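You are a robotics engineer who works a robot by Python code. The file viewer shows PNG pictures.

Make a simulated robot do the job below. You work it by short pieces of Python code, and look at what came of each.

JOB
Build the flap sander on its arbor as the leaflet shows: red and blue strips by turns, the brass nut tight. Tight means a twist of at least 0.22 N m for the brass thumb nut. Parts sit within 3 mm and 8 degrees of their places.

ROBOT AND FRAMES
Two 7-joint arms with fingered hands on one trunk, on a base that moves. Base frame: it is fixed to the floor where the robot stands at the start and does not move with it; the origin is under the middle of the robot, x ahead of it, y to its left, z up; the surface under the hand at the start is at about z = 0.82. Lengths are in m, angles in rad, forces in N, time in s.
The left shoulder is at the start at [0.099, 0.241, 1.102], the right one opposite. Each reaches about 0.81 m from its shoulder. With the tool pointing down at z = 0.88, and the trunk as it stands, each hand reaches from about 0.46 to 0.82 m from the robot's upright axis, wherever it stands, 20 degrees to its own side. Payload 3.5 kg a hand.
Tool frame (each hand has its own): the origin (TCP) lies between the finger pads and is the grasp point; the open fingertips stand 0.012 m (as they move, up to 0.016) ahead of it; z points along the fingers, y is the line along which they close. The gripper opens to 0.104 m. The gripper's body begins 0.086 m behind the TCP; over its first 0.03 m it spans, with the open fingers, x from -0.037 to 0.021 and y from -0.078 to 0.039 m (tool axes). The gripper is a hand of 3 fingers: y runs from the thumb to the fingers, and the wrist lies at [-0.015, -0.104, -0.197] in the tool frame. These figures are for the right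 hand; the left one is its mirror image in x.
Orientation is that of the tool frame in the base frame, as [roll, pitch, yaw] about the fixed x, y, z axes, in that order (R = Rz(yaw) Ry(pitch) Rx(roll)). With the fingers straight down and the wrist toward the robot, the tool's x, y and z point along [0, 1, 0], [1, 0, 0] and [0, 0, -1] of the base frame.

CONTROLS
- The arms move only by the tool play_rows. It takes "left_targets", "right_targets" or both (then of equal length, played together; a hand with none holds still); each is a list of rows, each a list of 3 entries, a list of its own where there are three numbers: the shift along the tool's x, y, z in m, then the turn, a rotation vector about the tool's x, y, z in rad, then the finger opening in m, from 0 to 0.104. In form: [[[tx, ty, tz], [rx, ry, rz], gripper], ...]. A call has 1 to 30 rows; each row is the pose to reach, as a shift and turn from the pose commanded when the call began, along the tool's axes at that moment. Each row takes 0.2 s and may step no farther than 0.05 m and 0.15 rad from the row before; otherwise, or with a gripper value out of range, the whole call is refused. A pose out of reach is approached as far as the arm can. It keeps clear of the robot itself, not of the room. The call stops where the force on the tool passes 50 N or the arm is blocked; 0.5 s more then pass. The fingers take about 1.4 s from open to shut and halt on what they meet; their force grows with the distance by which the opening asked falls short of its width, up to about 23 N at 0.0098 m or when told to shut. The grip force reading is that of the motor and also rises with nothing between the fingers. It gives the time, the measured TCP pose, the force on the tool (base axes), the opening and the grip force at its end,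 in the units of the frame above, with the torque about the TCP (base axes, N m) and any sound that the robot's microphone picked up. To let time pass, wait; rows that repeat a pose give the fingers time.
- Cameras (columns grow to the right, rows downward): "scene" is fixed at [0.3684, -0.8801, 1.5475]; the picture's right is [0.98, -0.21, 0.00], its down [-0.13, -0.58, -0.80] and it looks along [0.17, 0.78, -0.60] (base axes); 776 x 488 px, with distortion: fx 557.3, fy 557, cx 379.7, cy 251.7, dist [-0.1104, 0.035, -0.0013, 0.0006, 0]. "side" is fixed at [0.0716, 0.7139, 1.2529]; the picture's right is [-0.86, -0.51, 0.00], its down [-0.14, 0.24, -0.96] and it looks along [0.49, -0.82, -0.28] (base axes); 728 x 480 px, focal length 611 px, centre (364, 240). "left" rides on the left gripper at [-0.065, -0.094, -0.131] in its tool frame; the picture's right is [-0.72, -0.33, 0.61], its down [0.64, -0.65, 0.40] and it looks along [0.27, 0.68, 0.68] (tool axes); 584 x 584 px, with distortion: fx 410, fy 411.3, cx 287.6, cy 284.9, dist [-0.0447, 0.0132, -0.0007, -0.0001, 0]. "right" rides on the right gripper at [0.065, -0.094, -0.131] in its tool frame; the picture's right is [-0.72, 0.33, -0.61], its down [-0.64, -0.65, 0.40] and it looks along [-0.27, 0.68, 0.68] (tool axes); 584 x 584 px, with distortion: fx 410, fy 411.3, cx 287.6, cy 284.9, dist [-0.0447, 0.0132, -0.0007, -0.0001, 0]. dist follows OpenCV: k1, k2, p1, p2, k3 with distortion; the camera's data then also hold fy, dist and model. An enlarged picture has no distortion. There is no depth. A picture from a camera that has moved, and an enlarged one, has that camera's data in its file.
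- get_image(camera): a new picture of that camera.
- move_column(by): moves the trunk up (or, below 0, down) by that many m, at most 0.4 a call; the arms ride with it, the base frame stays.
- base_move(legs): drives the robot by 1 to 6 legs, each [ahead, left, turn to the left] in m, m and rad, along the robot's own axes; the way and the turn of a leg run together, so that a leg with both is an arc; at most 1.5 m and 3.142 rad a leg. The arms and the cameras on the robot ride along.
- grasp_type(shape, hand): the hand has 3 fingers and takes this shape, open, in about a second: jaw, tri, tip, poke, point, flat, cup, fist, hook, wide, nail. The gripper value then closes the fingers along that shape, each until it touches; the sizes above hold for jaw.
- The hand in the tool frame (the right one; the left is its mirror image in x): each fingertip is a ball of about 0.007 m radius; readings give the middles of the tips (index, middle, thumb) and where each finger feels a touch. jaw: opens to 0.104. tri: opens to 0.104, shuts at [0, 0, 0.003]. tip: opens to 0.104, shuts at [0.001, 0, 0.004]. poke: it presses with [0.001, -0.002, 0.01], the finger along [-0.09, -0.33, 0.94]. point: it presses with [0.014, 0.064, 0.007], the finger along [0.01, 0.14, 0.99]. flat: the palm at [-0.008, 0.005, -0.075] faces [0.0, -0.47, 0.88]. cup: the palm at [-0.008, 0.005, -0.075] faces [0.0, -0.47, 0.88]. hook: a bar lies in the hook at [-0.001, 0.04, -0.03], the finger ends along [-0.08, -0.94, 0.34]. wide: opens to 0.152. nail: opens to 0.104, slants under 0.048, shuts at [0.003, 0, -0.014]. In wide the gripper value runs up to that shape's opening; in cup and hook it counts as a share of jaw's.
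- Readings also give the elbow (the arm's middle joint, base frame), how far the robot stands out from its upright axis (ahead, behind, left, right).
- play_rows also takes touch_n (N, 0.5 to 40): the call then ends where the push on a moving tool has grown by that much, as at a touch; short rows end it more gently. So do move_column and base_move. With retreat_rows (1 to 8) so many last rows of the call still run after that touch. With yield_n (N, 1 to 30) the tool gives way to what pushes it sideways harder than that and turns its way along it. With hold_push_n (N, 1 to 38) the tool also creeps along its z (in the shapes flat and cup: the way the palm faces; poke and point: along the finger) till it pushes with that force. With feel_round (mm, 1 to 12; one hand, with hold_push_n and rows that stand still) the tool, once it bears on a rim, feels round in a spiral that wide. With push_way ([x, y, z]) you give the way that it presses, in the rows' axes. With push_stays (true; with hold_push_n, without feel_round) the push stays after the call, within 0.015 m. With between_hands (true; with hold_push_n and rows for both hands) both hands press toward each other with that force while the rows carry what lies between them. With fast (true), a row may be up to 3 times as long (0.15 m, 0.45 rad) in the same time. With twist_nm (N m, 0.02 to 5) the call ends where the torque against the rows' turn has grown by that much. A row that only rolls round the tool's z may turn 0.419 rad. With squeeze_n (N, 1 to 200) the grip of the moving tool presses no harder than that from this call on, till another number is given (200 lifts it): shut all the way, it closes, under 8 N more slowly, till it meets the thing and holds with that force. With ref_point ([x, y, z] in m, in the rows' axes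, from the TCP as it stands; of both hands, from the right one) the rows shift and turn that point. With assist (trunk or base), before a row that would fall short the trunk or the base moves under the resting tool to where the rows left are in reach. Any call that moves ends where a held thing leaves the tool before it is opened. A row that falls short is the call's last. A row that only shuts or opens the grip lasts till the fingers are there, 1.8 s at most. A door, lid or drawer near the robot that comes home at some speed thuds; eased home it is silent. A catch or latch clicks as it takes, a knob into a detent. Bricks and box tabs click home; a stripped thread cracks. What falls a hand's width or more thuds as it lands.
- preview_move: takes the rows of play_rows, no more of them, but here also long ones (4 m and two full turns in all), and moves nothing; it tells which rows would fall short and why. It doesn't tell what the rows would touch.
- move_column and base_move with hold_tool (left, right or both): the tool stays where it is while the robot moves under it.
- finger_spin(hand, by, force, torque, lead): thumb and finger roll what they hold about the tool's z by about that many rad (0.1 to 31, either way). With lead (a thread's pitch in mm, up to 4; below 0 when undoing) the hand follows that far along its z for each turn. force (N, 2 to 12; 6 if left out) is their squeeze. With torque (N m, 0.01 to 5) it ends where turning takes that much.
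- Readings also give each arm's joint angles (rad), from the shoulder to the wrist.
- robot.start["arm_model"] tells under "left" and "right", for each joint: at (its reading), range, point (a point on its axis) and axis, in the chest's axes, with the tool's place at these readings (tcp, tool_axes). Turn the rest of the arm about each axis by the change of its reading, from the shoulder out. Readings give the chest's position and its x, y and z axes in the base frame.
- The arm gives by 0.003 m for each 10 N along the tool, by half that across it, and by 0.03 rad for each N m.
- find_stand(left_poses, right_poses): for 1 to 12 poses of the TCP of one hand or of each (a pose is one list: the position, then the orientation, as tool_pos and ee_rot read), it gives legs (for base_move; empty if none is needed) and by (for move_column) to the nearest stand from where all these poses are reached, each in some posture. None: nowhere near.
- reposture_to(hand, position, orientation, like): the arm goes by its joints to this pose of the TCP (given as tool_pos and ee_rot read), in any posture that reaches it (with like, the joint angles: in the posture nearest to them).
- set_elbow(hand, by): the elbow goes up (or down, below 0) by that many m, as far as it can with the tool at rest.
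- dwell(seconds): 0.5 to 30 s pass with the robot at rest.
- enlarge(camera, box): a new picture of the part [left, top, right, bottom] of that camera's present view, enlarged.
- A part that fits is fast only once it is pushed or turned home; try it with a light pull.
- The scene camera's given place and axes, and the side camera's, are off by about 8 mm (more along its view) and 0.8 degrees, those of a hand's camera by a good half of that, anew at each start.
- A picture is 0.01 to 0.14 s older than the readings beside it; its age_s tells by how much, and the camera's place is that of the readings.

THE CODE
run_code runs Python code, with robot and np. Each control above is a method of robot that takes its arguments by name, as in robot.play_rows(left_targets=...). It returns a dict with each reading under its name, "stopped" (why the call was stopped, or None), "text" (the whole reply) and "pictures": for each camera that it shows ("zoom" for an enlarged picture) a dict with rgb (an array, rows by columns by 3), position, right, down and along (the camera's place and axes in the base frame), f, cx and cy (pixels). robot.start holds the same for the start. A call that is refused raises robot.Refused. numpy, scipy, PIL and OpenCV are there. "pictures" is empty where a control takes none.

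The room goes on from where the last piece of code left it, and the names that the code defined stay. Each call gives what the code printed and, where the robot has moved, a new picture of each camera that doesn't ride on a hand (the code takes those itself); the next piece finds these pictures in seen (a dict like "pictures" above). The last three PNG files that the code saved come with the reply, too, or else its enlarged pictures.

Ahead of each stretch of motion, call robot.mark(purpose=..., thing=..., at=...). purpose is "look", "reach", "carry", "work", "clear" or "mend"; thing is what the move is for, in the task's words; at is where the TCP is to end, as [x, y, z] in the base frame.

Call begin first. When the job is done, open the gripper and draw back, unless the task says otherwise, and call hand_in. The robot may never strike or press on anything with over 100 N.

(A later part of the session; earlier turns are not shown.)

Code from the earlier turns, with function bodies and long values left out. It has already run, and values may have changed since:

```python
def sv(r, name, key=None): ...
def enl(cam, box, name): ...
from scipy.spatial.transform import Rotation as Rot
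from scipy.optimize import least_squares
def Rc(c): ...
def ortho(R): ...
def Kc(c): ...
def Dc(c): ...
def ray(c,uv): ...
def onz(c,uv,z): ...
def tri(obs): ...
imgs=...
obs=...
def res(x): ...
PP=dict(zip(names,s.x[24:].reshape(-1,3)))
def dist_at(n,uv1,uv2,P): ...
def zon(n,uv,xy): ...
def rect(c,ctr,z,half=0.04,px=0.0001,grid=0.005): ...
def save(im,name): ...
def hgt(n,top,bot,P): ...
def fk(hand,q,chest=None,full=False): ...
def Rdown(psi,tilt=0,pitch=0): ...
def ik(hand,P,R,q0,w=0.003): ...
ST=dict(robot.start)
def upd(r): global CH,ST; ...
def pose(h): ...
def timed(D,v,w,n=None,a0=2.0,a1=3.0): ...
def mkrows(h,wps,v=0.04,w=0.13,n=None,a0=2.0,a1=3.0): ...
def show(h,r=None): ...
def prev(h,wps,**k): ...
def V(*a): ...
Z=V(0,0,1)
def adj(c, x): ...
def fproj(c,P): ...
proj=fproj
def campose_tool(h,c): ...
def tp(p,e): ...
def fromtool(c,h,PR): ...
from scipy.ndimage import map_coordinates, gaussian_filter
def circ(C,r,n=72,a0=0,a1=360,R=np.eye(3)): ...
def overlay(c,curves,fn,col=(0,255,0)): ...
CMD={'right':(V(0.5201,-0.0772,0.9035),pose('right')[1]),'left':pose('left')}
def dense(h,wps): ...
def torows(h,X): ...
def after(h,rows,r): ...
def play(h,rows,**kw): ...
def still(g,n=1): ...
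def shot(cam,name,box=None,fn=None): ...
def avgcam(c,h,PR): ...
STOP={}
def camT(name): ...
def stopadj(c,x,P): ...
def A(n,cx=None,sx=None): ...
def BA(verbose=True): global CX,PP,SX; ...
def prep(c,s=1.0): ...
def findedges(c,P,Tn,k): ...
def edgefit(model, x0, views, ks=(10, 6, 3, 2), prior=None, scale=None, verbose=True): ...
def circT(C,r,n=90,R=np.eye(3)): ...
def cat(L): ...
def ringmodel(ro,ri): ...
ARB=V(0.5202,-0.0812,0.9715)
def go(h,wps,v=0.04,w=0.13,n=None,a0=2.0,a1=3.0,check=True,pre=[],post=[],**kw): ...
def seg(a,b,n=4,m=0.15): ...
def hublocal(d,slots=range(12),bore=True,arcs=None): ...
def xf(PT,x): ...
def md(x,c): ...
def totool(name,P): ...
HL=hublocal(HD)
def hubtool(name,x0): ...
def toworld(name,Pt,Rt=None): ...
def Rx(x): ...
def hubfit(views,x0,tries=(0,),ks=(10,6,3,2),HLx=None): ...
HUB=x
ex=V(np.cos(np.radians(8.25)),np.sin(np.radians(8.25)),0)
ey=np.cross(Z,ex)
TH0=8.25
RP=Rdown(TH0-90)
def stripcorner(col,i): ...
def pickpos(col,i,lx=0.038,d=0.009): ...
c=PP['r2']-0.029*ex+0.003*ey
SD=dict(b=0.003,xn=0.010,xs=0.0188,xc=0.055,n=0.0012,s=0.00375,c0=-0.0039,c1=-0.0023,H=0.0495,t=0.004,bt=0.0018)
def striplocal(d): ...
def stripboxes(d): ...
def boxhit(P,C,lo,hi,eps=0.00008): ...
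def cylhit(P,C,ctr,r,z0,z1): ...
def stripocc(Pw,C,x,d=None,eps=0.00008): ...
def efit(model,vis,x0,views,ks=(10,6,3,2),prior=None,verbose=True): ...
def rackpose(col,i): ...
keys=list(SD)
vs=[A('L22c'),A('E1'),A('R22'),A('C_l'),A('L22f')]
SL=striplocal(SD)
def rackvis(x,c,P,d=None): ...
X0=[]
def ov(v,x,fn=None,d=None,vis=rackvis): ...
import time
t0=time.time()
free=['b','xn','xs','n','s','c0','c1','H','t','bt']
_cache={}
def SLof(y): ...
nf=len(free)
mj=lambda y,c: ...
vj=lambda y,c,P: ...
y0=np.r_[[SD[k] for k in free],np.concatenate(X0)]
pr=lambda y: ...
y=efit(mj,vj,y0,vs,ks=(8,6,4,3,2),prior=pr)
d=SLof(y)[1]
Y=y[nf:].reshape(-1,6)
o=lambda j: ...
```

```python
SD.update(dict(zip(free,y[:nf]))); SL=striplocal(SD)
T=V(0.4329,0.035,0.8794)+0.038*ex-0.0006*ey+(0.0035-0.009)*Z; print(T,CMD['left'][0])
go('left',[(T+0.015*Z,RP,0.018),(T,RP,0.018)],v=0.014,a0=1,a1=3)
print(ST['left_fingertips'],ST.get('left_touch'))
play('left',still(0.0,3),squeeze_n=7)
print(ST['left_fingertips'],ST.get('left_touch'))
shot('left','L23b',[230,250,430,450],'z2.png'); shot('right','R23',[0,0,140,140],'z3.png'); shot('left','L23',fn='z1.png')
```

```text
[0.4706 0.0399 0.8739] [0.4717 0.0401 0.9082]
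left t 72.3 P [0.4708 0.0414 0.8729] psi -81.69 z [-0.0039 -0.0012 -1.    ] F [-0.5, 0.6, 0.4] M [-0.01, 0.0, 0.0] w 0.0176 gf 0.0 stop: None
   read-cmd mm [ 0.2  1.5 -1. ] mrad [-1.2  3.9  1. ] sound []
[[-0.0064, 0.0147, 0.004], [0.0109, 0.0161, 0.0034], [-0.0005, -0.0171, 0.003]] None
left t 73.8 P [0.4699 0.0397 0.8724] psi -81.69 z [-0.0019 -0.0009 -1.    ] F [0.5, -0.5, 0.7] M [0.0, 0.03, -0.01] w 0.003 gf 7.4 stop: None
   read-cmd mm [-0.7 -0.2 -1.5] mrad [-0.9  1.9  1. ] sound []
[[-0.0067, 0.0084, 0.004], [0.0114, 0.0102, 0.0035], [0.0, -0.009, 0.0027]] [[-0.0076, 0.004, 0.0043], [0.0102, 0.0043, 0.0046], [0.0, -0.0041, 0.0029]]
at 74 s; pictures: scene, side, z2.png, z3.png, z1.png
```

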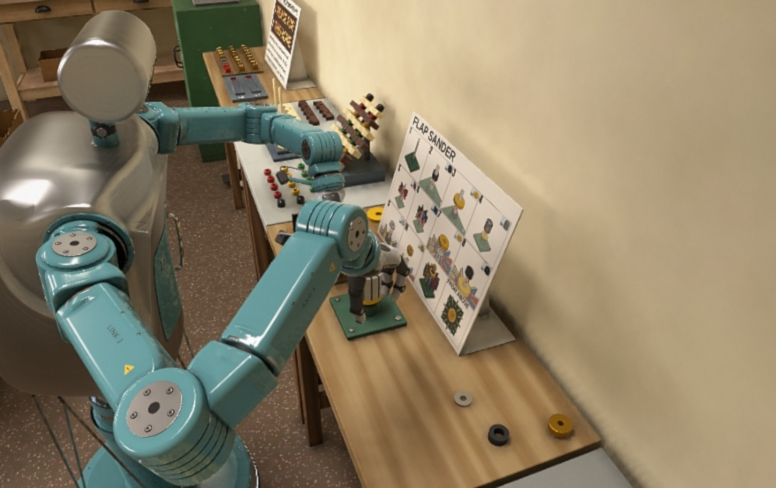

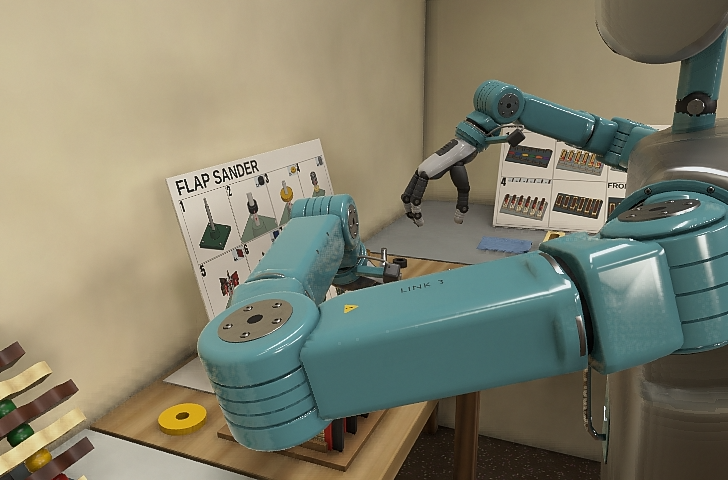

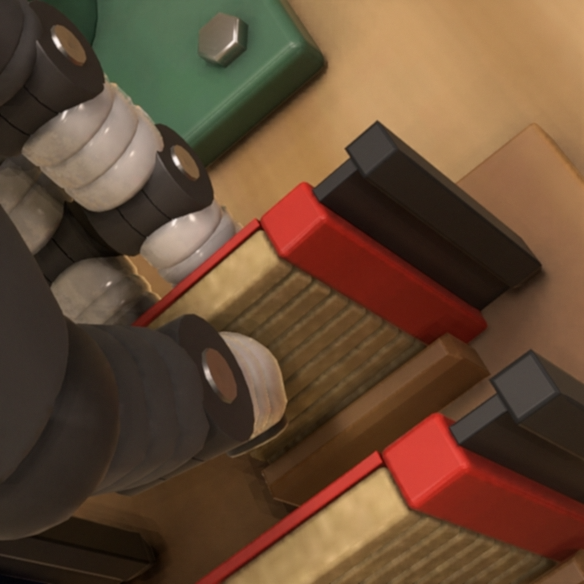

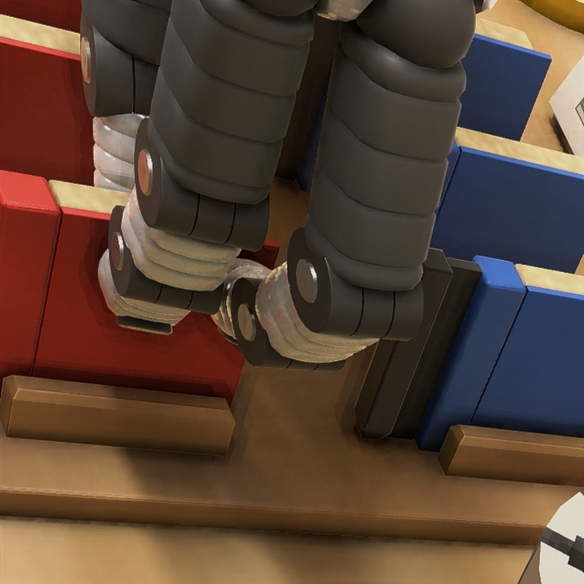

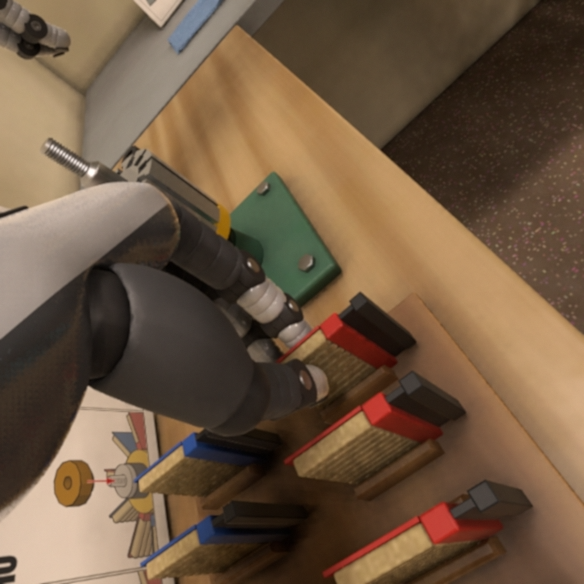

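```python
FL=np.diag([1,-1,-1.])
def camF(name):
    c=dict(camT(name))
    for k in('position','right','down','along'): c[k]=FL@c[k]
    return c
def fingerocc(P,C,tips):
    # rough capsules for the thumb and fingers in the flipped tool frame
    o=np.zeros(len(P),bool); d=C-P; L=np.linalg.norm(d,axis=1); u=d/L[:,None]
    for t,dirn,n in tips:
        for s in np.arange(0,n,0.005):
            q=t+dirn*s; a=((q-P)*u).sum(1); o|=(a>0)&(np.linalg.norm(P+a[:,None]*u-q,axis=1)<0.0085+0.15*s)
    return o
TIPS=[(V(0,0.009,-0.003),V(0,0.45,0.89),0.02),(V(0,0.017,0.015),V(0,0.1,0.99),0.05),(V(-0.0065,-0.009,-0.004),V(0,-0.75,0.66),0.022),(V(0.0114,-0.009,-0.004),V(0,-0.75,0.66),0.022)]
def inhand(name,x0,ks=(14,8,5,3,2),fn=None,rack=False,zmin=None):
    c=camF(name)
    def vis(x,c,P):
        m=~stripocc(P,c['position'],x)&~fingerocc(P,c['position'],TIPS)
        if rack: m&=rackvis(x,c,P)
        if zmin is not None: m&=P[:,2]>x[2]-zmin
        return m
    x=efit(lambda x,c:xf(SL,x),vis,x0,[c],ks=ks,prior=lambda y:np.r_[(y[:3]-x0[:3])/0.002,(y[3:]-x0[3:])/0.04])
    print('   in hand mm',np.round(x[:3]*1000,2),'deg',np.round(np.degrees(x[3:]),2))
    im=ov(c,x,fn,None,vis)
    return x,im
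XH0=np.r_[-0.0375,0,0.0065,0,0,0]
xh,_=inhand('L23b',XH0,fn='z1.png',rack=True)
def slotpose(H,theta):  # hand pose that puts the held strip over the slot nearest theta
    k=np.round((np.radians(theta)-H[5])/np.radians(30)); a=H[5]+k*np.radians(30); return a,H[:3]+0.02104*V(np.cos(a),np.sin(a),0)
def handfor(xh,S,a,h):
    Rs=Rot.from_rotvec([0,0,a]).as_matrix(); Rt=Rs@Rx(xh).T@FL; top=S+(SD['H']+h)*Z
    return top-Rt@(FL@xh[:3]),Rt
HUB=hubfit([A('R21b')],HUB,ks=(10,6,3,2)); print(HUB)
a,S=slotpose(HUB,8); T,R=handfor(xh,S,a,0.006); print(np.degrees(a),T,R)
robot.mark(purpose='carry',thing='red strip 1',at=(T-0.055*Z).tolist())
P,Rp=CMD['left']
go('left',[(P+0.04*Z,Rp),(P+0.10*Z+0.01*ex,Rp),(V(0.572,0.02,0.998),R),(T+0.012*Z+0.005*ey,R),(T,R)],v=0.032,a0=3,a1=6)
print(ST['left_fingertips'],ST.get('left_touch'))
shot('left','L24',fn='z1.png'); shot('right','R24',fn='z2.png')
```

```text
fit {'n': 82, 'vis': 137, 'good': 81, 'med': 0.17}
   in hand mm [-38.21  -1.08   5.26] deg [ 1.08 -0.25  2.12]
   fit: n 315 of 384 inl 0.99 med 0.08
[ 0.5207 -0.0806  0.9289 -0.0003  0.0003  0.0559]
3.2025755570892533 [ 0.5798 -0.0777  0.9789] [[ 0.9998  0.019  -0.0039]
 [ 0.0189 -0.9996 -0.0189]
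 [-0.0043  0.0189 -0.9998]]
left t 77.1 P [ 0.5787 -0.077   0.9771] psi -88.68 z [-0.0055 -0.0197 -0.9998] F [-0.2, -0.2, 0.2] M [0.0, 0.0, 0.01] w 0.0031 gf 6.3 stop: None
   read-cmd mm [-1.1  0.7 -1.8] mrad [-0.8  1.7  4.1] sound []
[[-0.0067, 0.0084, 0.004], [0.0114, 0.0102, 0.0035], [0.0, -0.009, 0.0027]] [[-0.0073, 0.0032, 0.0033], [0.0104, 0.0034, 0.0045], [0.0004, -0.004, 0.0036]]
at 77 s; pictures: scene, side, z1.png, z2.png
```

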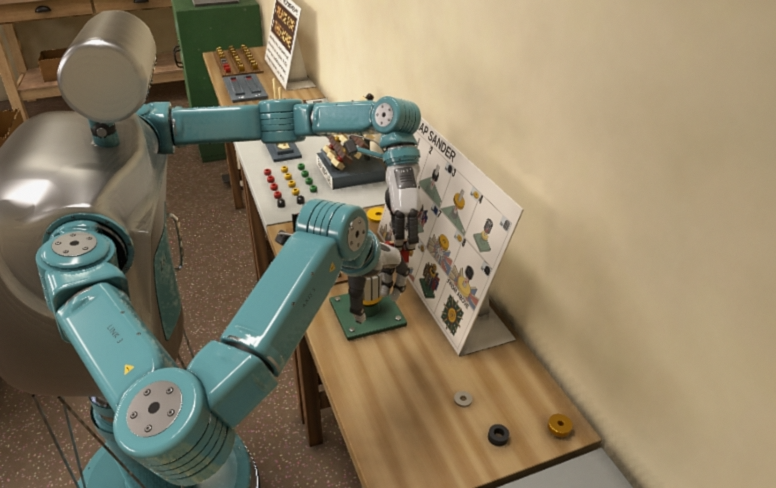

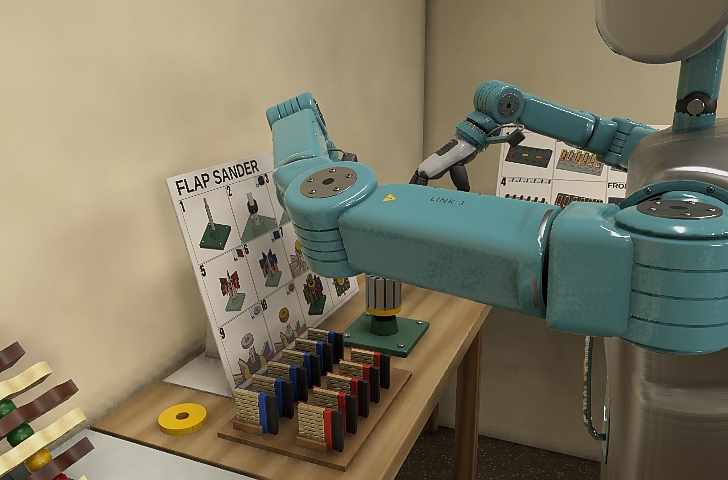

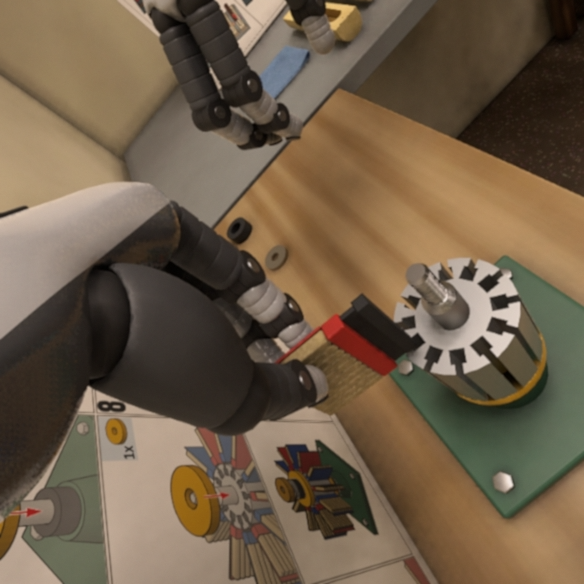

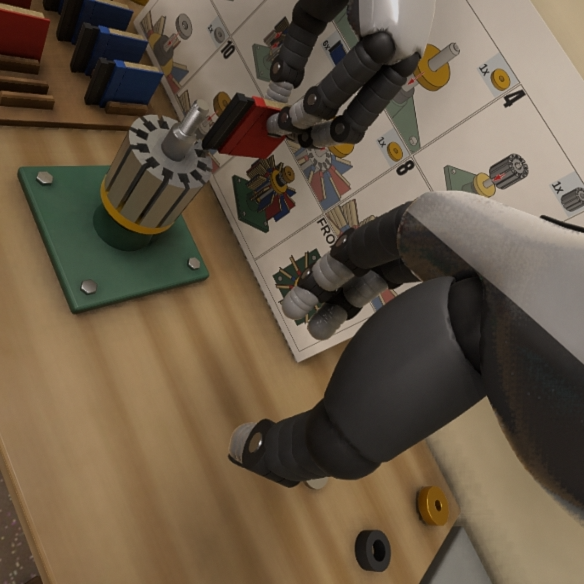

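```python
def boxaround(c,P,m=8,minsz=98):
    uv=proj(c,P); lo=uv.min(0)-m; hi=uv.max(0)+m; ctr=(lo+hi)/2; s=max(minsz,(hi-lo).max()); a=np.clip(ctr-s/2,0,584-s); return [a[0],a[1],a[0]+s,a[1]+s]
def hubvis(x,c,P,xs=None):
    C=c['position']; m=~cylhit(P,C,ARB,0.0083,0.92,0.947)&~cylhit(P,C,ARB,0.0053,0.94,0.9725)
    m&=np.linalg.norm(P[:,:2]-x[:2],axis=1)>0.012
    if xs is not None: m&=~stripocc(P,C,xs,eps=-0.0004)
    return m
def hubsearch(c,H0,xs=None,dph=15,dxy=0.0024):
    G=prep(c); gx=[np.gradient(g,axis=1) for g in G]; gy=[np.gradient(g,axis=0) for g in G]
    gm=gaussian_filter(np.minimum(np.sqrt(sum(a*a+b*b for a,b in zip(gx,gy))),0.04),2.0)
    P=xf(HL,H0)[0]; px=c['f']/np.linalg.norm(c['position']-H0[:3]); sh=np.arange(-dxy*px,dxy*px+1,2.5); best=(-1,)
    du,dv=[a.ravel() for a in np.meshgrid(sh,sh)]
    for ph in np.arange(-dph,dph+.01,0.75):
        x=H0.copy(); x[5]+=np.radians(ph); P=xf(HL,x)[0]; P=P[hubvis(x,c,P,xs)]; uv=proj(c,P)
        U=np.clip(np.round(uv[None,:,0]+du[:,None]).astype(int),0,gm.shape[1]-1); W=np.clip(np.round(uv[None,:,1]+dv[:,None]).astype(int),0,gm.shape[0]-1)
        sc=gm[W,U].mean(1); j=sc.argmax()
        if sc[j]>best[0]: best=(sc[j],x,du[j],dv[j])
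    _,x,a,b=best; x[:3]+=(a*c['right']+b*c['down'])/px; return x
def hubfit2(c,H0,xs=None,dph=15):
    x0=hubsearch(c,H0,xs,dph)
    return efit(lambda x,c:xf(HL,x),lambda x,c,P:hubvis(x,c,P,xs),x0,[c],ks=(5,3,2),prior=lambda y:np.r_[y[3:5]/0.002,(y[:3]-x0[:3])/0.002])
def shiftcam(c,Hfit,H):  # move the camera so that the hub it sees lies at H
    R=Rot.from_rotvec([0,0,H[5]-Hfit[5]]).as_matrix(); c=dict(c); c['position']=H[:3]+R@(c['position']-Hfit[:3])
    for k in('right','down','along'): c[k]=R@c[k]
    return c
def stripworld(name,xh):
    P,R=toworld(name,FL@xh[:3],FL@Rx(xh)); yaw=np.arctan2(R[1,0],R[0,0]); return np.r_[P,-R[1,2],R[0,2],yaw]
NM=[0]
def measure(xh,theta=8,fn='z1.png',dph=15,sunk=False):
    global HUB
    NM[0]+=1; n='M%d'%NM[0]
    shot('left',n+'l'); shot('right',n+'r'); STOP[n+'r']=('r',67.3)
    xs=stripworld(n+'l',xh); HP=circ(HUB[:3],0.029,24); SP=xf(SL,xs)[0]
    for cam,k in(('left','l'),('right','r')):
        c=A(n+k); shot(cam,n+k+'h',boxaround(c,HP)); shot(cam,n+k+'s',boxaround(c,SP,12))
        if k=='r': STOP[n+'rh']=STOP[n+'rs']=('r',67.3)
    xh2,im0=inhand(n+'ls',xh,ks=(12,8,5,3,2)); xs=stripworld(n+'ls',xh2)
    Hr=hubfit2(A(n+'rh'),HUB,xs,dph); Hl=hubfit2(A(n+'lh'),Hr,xs,3)
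    print('   hub R',np.round(Hr[:3]*1000,2),np.round(np.degrees(Hr[3:]),2),' L',np.round(Hl[:3]*1000,2),np.round(np.degrees(Hl[3:]),2))
    HUB=Hr.copy(); HUB[3:5]=0
    cl=shiftcam(A(n+'ls'),Hl,HUB); cr=A(n+'rs')
    Rz=Rot.from_rotvec([0,0,HUB[5]-Hl[5]]).as_matrix(); xm=xs.copy(); xm[:3]=HUB[:3]+Rz@(xs[:3]-Hl[:3]); xm[5]+=HUB[5]-Hl[5]
    Pt=xm[:3]-Rx(xm)@Rx(xh2).T@xh2[:3]; Rt=Rx(xm)@Rx(xh2).T   # flipped tool frame in the hub's world
    def vis(x,c,P):
        C=c['position']; m=~stripocc(P,C,x)&~fingerocc((P-Pt)@Rt,(C-Pt)@Rt,TIPS)&~cylhit(P,C,ARB,0.0083,0.92,0.947)&~cylhit(P,C,ARB,0.0053,0.94,0.9725)
        return m&(P[:,2]>HUB[2]+0.0003)
    x=efit(lambda x,c:xf(SL,x),vis,xm,[cl,cr],ks=(8,5,3,2),prior=lambda y:np.r_[(y[:3]-xm[:3])/0.002,(y[3:]-xm[3:])/0.03])
    a,S=slotpose(HUB,theta); Rs=Rot.from_rotvec([0,0,a]).as_matrix()
    for nm,y in(('mono',xm),('stereo',x)):
        tip=y[:3]-SD['H']*Rx(y)[:,2]; print('  ',nm,'tip-slot (radial,tang,up) mm',np.round(Rs.T@(tip-S)*1000,2),'rot deg',np.round(np.degrees(Rot.from_matrix(Rs.T@Rx(y)).as_rotvec()),2))
    ims=[]
    for k,H in(('l',Hl),('r',Hr)):
        c=A(n+k+'h'); P=xf(HL,H)[0]; ims.append(overlay(c,[P[hubvis(H,c,P,xs)]],None))
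    if fn: save(np.vstack([np.hstack([ov(cl,x,None,None,vis),ov(cr,x,None,None,vis)]),np.hstack(ims)]),fn)
    return dict(x=x,xm=xm,xh=xh2,a=a,S=S,Pt=Pt,Rt=Rt@FL,Hl=Hl,n=n,cl=cl,cr=cr,vis=vis)
M=measure(xh)
print(M['Pt'],pose('left')[0],CMD['left'][0])
```

```text
fit {'n': 70, 'vis': 139, 'good': 67, 'med': 0.3}
   in hand mm [-38.22  -0.68   4.3 ] deg [ 1.58 -1.63  1.45]
   fit {'n': 279, 'vis': 294, 'good': 279, 'med': 0.06}
   fit {'n': 199, 'vis': 289, 'good': 198, 'med': 0.24}
   hub R [520.68 -80.39 928.64] [-0.03  0.01  3.21]  L [518.25 -82.25 928.47] [0.05 0.02 3.4 ]
   fit {'n': 142, 'vis': 308, 'good': 137, 'med': 0.25}
   mono tip-slot (radial,tang,up) mm [2.79 2.54 4.53] rot deg [ 0.46 -1.37 -0.64]
   stereo tip-slot (radial,tang,up) mm [2.82 2.42 3.63] rot deg [ 1.09 -1.21 -1.  ]
[ 0.5813 -0.0756  0.9782] [ 0.5787 -0.077   0.9771] [ 0.5798 -0.0777  0.9789]
at 77 s; pictures: z1.png
```

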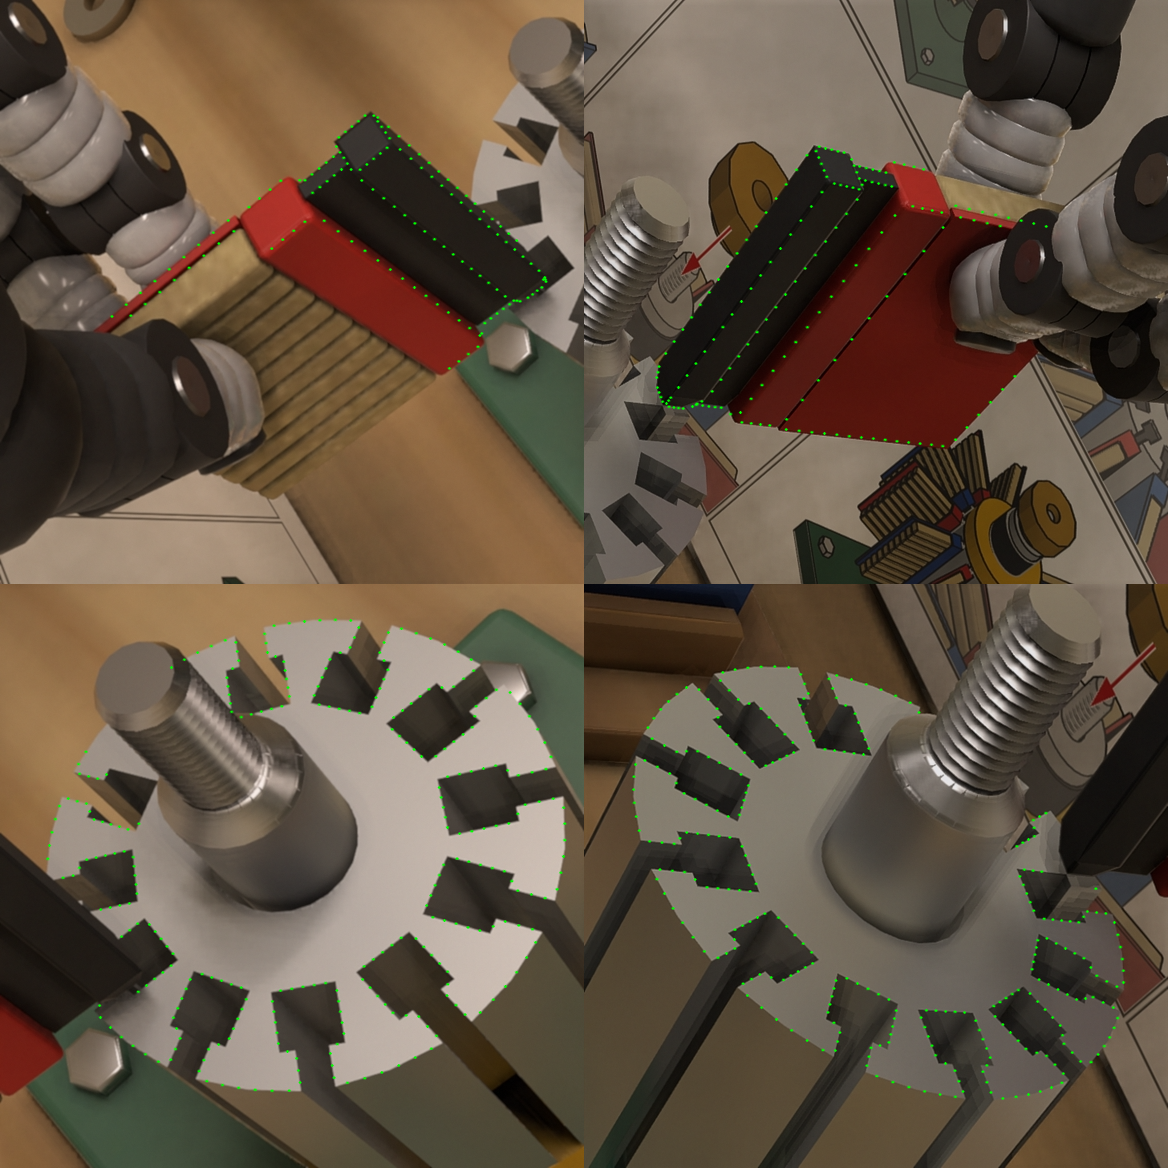

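```python
def corrected(M,up,bias=(0,0)):
    x=M['x']; Rs=Rot.from_rotvec([0,0,M['a']]).as_matrix(); dR=Rs@Rx(x).T; tip=x[:3]-SD['H']*Rx(x)[:,2]
    tgt=M['S']+up*Z+Rs@V(bias[0],bias[1],0)
    dP=tgt+dR@(M['Pt']-tip)-M['Pt']
    return CMD['left'][0]+dP,dR@CMD['left'][1]
T,R=corrected(M,0.0015); print(T-CMD['left'][0])
go('left',[(T,R)],n=3,a0=0.5,a1=2,check=False)
xh=M['xh']; M=measure(xh,dph=2)
print(M['Pt'],pose('left')[0],CMD['left'][0])
```

```text
[-0.0018 -0.001  -0.0029]
left t 77.9 P [ 0.5787 -0.0781  0.9754] psi -87.82 z [-0.0256 -0.0376 -0.999 ] F [0.4, -0.3, 0.4] M [-0.01, -0.01, 0.03] w 0.004 gf 7.1 stop: None
   read-cmd mm [ 0.7  0.6 -0.6] mrad [1.8 2.3 0.9] sound []
   fit {'n': 74, 'vis': 139, 'good': 73, 'med': 0.25}
   in hand mm [-37.79  -0.76   4.27] deg [ 0.59 -0.73  1.2 ]
   fit {'n': 278, 'vis': 292, 'good': 278, 'med': 0.06}
   fit {'n': 178, 'vis': 282, 'good': 178, 'med': 0.25}
   hub R [520.62 -80.49 928.69] [-0.02  0.01  3.21]  L [519.02 -82.27 928.12] [0.03 0.03 3.34]
   fit {'n': 164, 'vis': 310, 'good': 150, 'med': 0.35}
   mono tip-slot (radial,tang,up) mm [-0.16 -0.74  3.6 ] rot deg [-1.45  0.82 -0.04]
   stereo tip-slot (radial,tang,up) mm [-0.56 -0.39  3.71] rot deg [-1.18  1.33 -0.46]
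[ 0.5798 -0.0769  0.9765] [ 0.5787 -0.0781  0.9754] [ 0.578  -0.0787  0.976 ]
at 78 s; pictures: scene, side, z1.png
```

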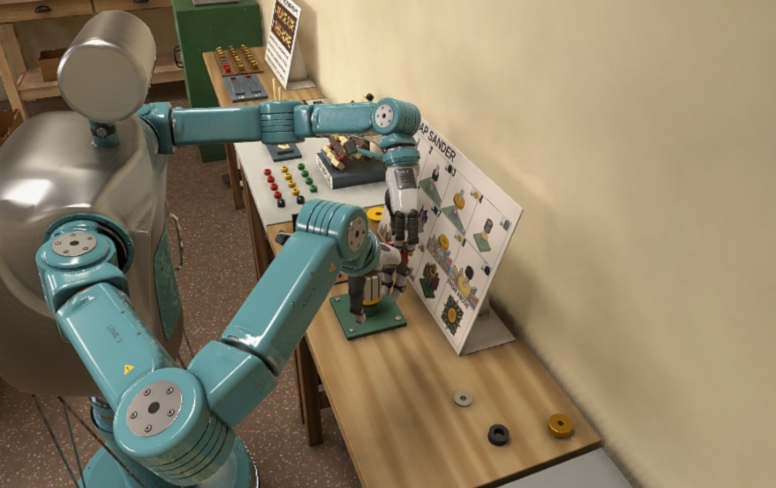

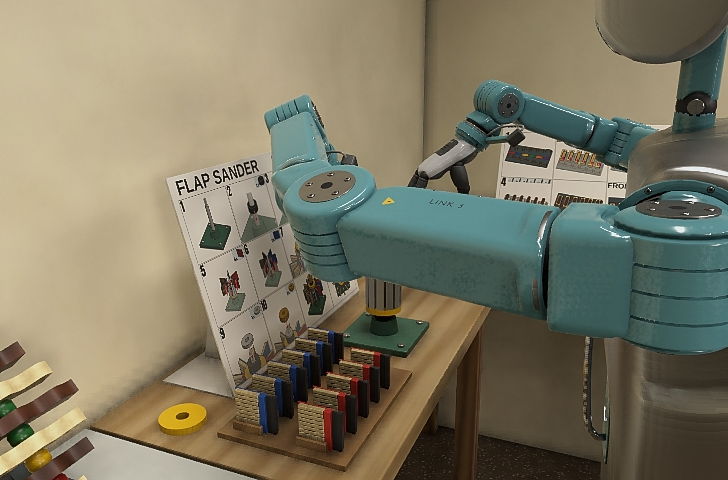

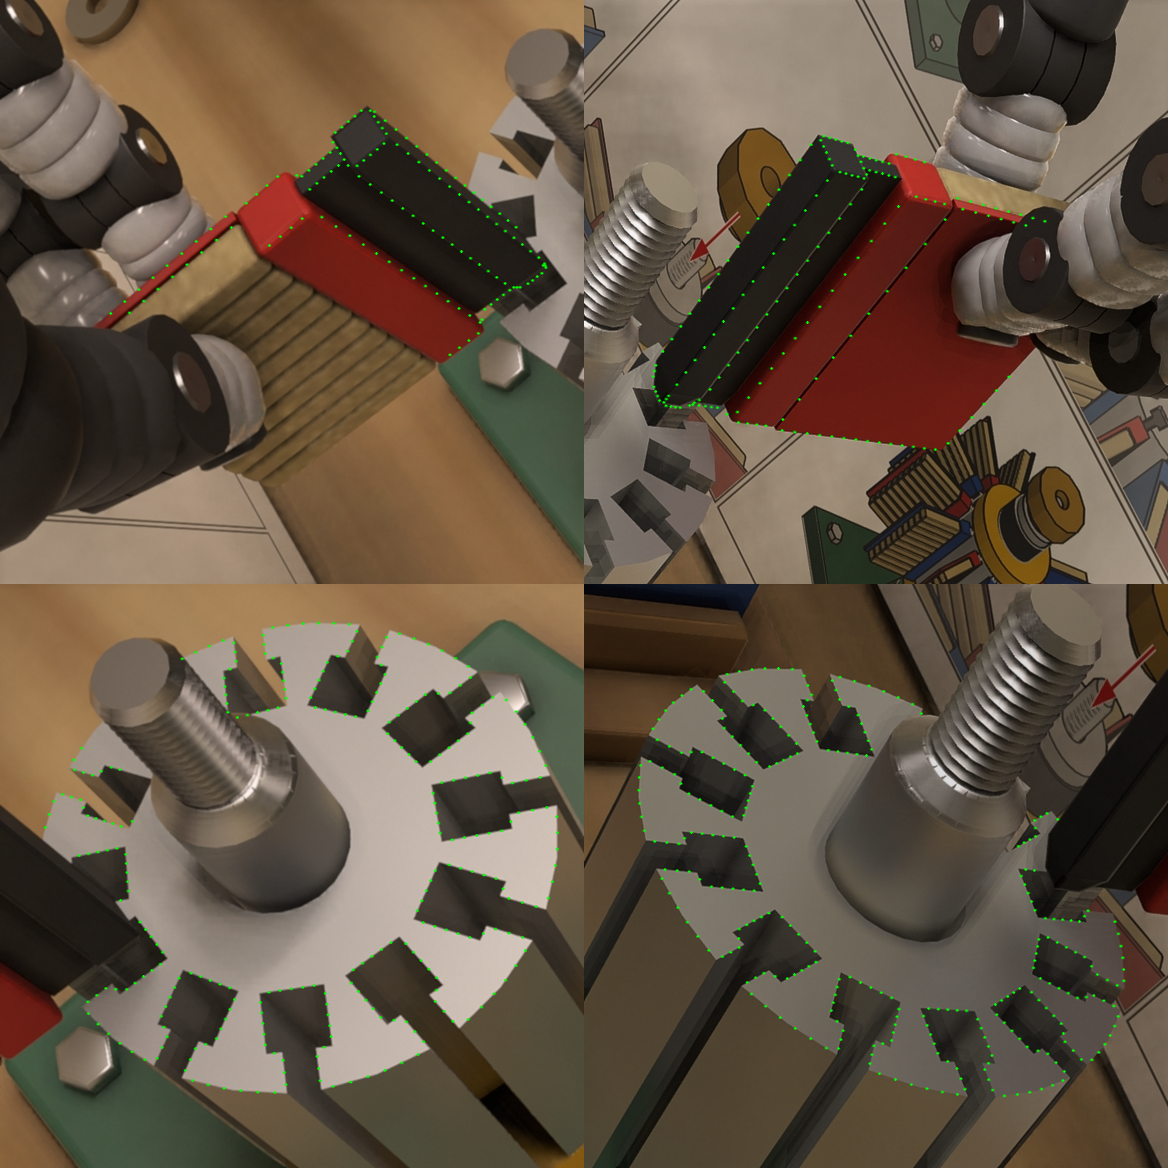

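```python
def corrected(M,up,bias=(0,0),k=1.0):
    x=M['x']; Rs=Rot.from_rotvec([0,0,M['a']]).as_matrix(); dR=Rot.from_rotvec(k*Rot.from_matrix(Rs@Rx(x).T).as_rotvec()).as_matrix(); tip=x[:3]-SD['H']*Rx(x)[:,2]
    tgt=M['S']+up*Z+Rs@V(bias[0],bias[1],0)
    dP=tgt+dR@(M['Pt']-tip)-M['Pt']
    return CMD['left'][0]+dP,dR@CMD['left'][1]
T,R=corrected(M,0.002,k=0.7); print(T-CMD['left'][0])
go('left',[(T,R),(T-0.002*Z,R),(T-0.014*Z,R)],v=0.004,w=0.02,a0=0.5,a1=1,check=False,touch_n=3)
xh=M['xh']; M=measure(xh,dph=3)
print(M['Pt'],pose('left')[0],CMD['left'][0])
```

```text
[-0.0002 -0.     -0.0011]
left t 79.4 P [ 0.5782 -0.0787  0.9596] psi -87.46 z [-0.0098 -0.027  -0.9996] F [0.7, -1.2, 0.1] M [-0.02, 0.0, -0.02] w 0.004 gf 6.9 stop: None
   read-cmd mm [ 0.3  0.  -1.4] mrad [-2.9  2.1  2.2] sound []
   fit {'n': 65, 'vis': 139, 'good': 63, 'med': 0.33}
   in hand mm [-37.8   -0.72   4.27] deg [ 1.37 -0.6   1.11]
   fit {'n': 259, 'vis': 276, 'good': 259, 'med': 0.05}
   fit {'n': 151, 'vis': 274, 'good': 151, 'med': 0.27}
   hub R [520.39 -80.56 928.73] [-0.02  0.    2.96]  L [519.78 -82.07 929.07] [ 0.06 -0.02  3.1 ]
   fit {'n': 126, 'vis': 219, 'good': 119, 'med': 0.23}
   mono tip-slot (radial,tang,up) mm [ -0.41  -0.4  -13.18] rot deg [-0.15 -0.04  0.55]
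   stereo tip-slot (radial,tang,up) mm [ -0.44  -0.48 -13.22] rot deg [-0.2   0.06  0.47]
[ 0.5787 -0.0776  0.9604] [ 0.5782 -0.0787  0.9596] [ 0.5779 -0.0787  0.961 ]
at 79 s; pictures: scene, side, z1.png
```

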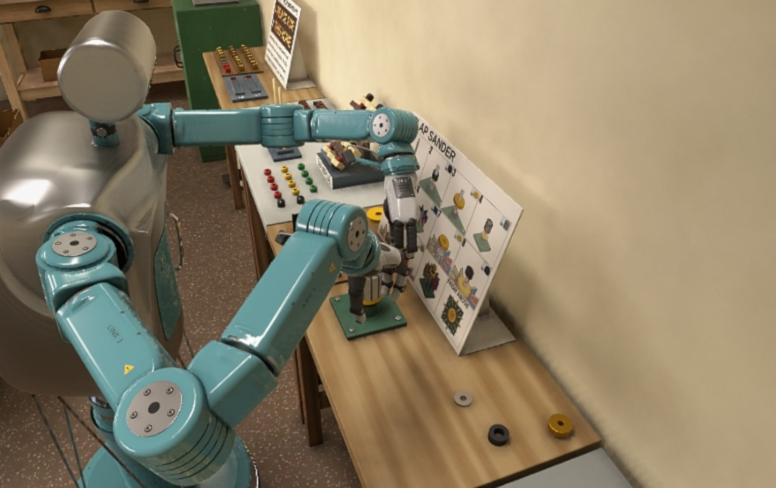

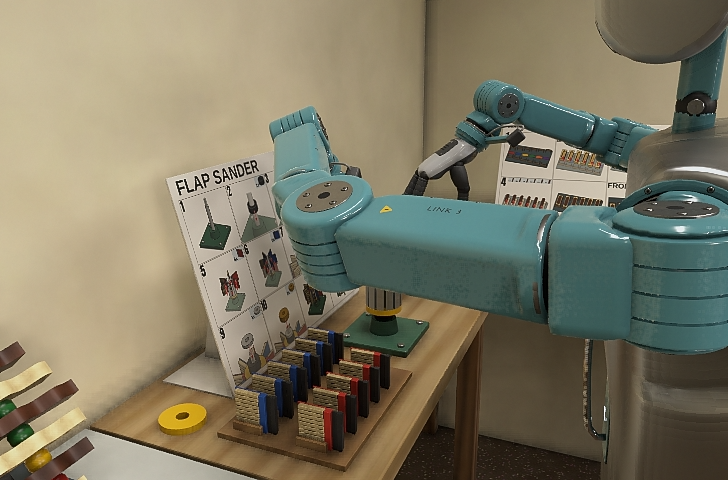

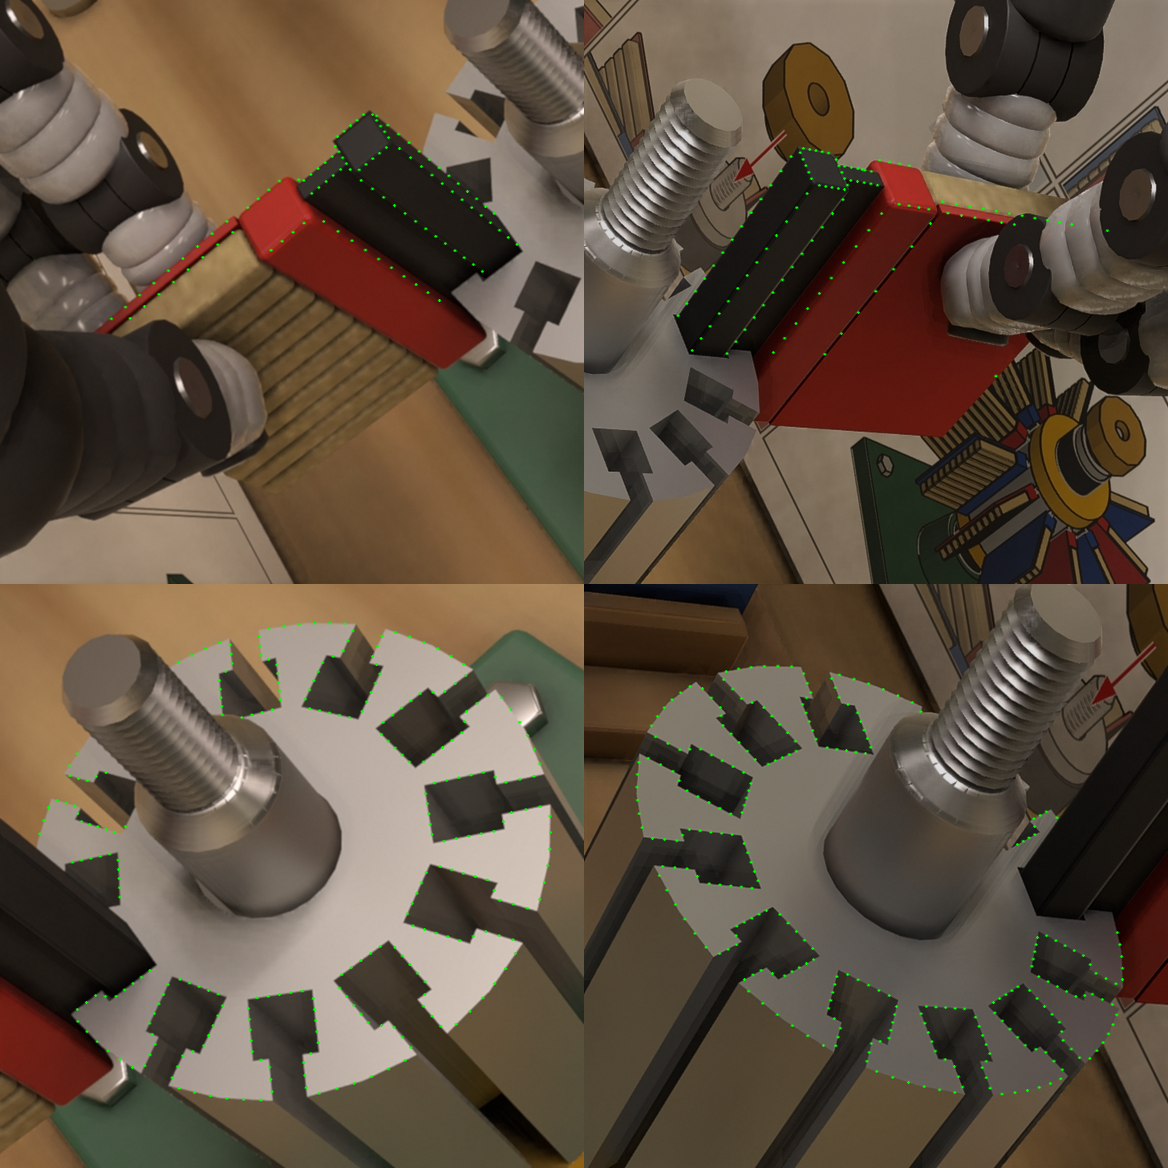

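```python
robot.mark(purpose='work',thing='red strip 1 into its slot',at=(CMD['left'][0]-0.036*Z).tolist())
T,R=corrected(M,-0.0492,k=0.5); print(T-CMD['left'][0])
go('left',[(T+0.028*Z,R),(T+0.014*Z,R),(T,R)],v=0.005,w=0.02,a0=0.5,a1=1,check=False,touch_n=3)
def measure_in(xh):
    global HUB
    NM[0]+=1; n='M%d'%NM[0]
    shot('left',n+'l'); xs=stripworld(n+'l',xh); c=A(n+'l')
    shot('left',n+'ls',boxaround(c,xf(SL,xs)[0],12)); shot('right',n+'rh',[95,75,275,255]); STOP[n+'rh']=('r',67.3)
    xh2,im=inhand(n+'ls',xh,ks=(12,8,5,3,2))
    save(np.hstack([im,imgs[n+'rh'][1]['rgb']]),'z1.png'); return xh2
xh=measure_in(M['xh'])
```

```text
[ 0.0004  0.0003 -0.036 ]
left t 81.5 P [ 0.5775 -0.0773  0.9229] psi -87.98 z [-0.0081 -0.0259 -0.9996] F [-0.2, 0.6, 0.3] M [0.0, 0.0, -0.01] w 0.004 gf 6.9 stop: None
   read-cmd mm [-0.8  1.2 -2.1] mrad [-3.6  0.6 -2.8] sound []
   fit {'n': 44, 'vis': 139, 'good': 38, 'med': 0.28}
   in hand mm [-38.09  -0.3    4.81] deg [ 0.98 -0.43  0.93]
at 82 s; pictures: scene, side, z1.png
```

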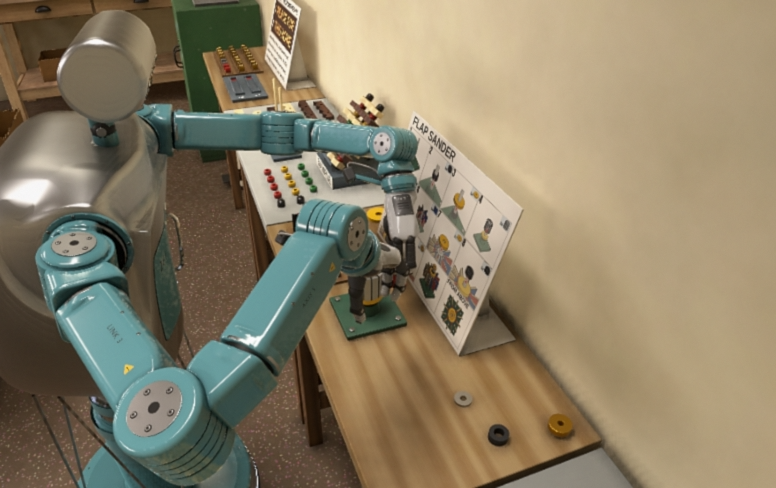

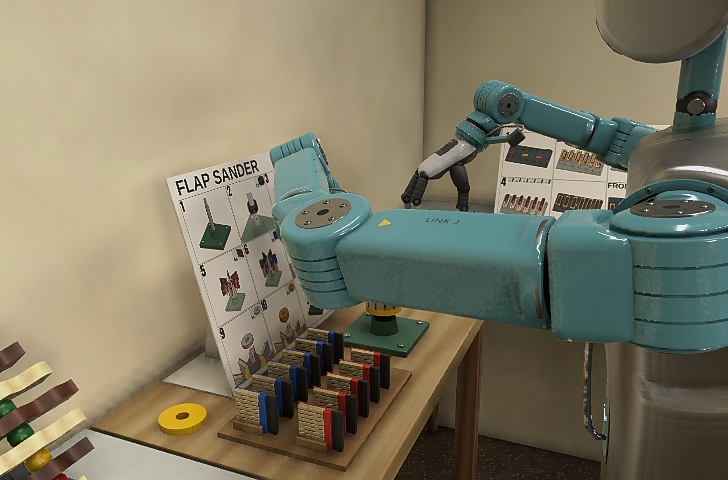

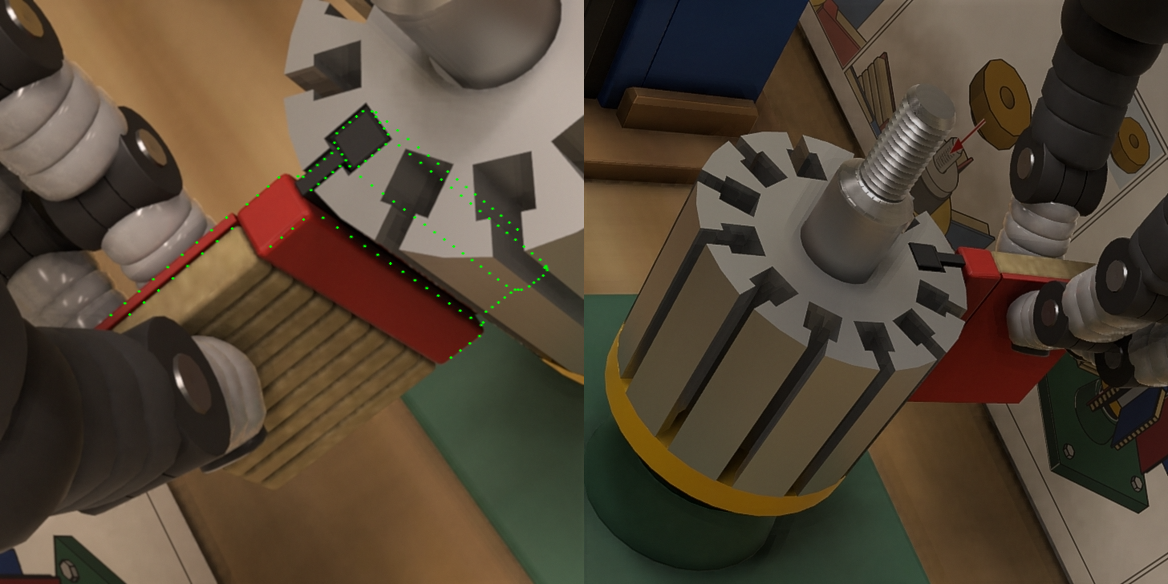

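```python
def turnhub(xh,deg,what,lift=0.0005):
    P,R=CMD['left']; Pa=(P+pose('left')[0])/2
    ax=Pa+R@(FL@(xh[:3]+Rx(xh)@V(-0.02104,0,0))); print('   axis',ax)
    ax[:2]=0.5*ax[:2]+0.5*AXL
    N=int(np.ceil(abs(deg)/7.0))+2; tt=np.arange(N)+.5; vel=np.minimum(1,np.minimum(tt/2,(N-tt)/2.5)); u=np.cumsum(vel)/vel.sum()
    rows=[]
    for f in u:
        Q=Rot.from_rotvec([0,0,np.radians(deg)*f]).as_matrix(); p=ax+Q@(P-ax)+lift*Z*min(1,3*f)
        rows.append([(R.T@(p-P)).tolist(),Rot.from_matrix(R.T@Q@R).as_rotvec().tolist(),0.0])
    t=robot.preview_move(left_targets=rows)['text']; assert 'every row is in reach' in t,t
    robot.mark(purpose='work',thing=what,at=p.tolist())
    return play('left',rows)
AXL=V(0.5191,-0.0814)
turnhub(xh,68.2-np.degrees(HUB[5]),'hub turned to the next slot')
print(ST['left_fingertips'],ST.get('left_touch'))
xh=measure_in(xh)
```

```text
axis [ 0.5189 -0.0806  0.9291]
left t 84.3 P [ 0.5405 -0.0252  0.9257] psi -22.90 z [ 0.0207 -0.0142 -0.9997] F [0.6, -0.2, 0.9] M [-0.03, -0.03, 0.01] w 0.0037 gf 6.6 stop: None
   read-cmd mm [-1.   0.9  0.2] mrad [ 2.  -3.6 -5.5] sound []
[[-0.0055, 0.0077, 0.0028], [0.0105, 0.0078, 0.0023], [0.0002, -0.0048, 0.0018]] [[-0.0053, 0.0063, 0.003], [0.012, 0.0062, 0.0044], [-0.0007, -0.0021, 0.0022]]
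   fit {'n': 30, 'vis': 140, 'good': 28, 'med': 0.29}
   in hand mm [-39.61  -1.21   3.91] deg [ 0.6  -3.53  5.02]
at 84 s; pictures: scene, side, z1.png
```

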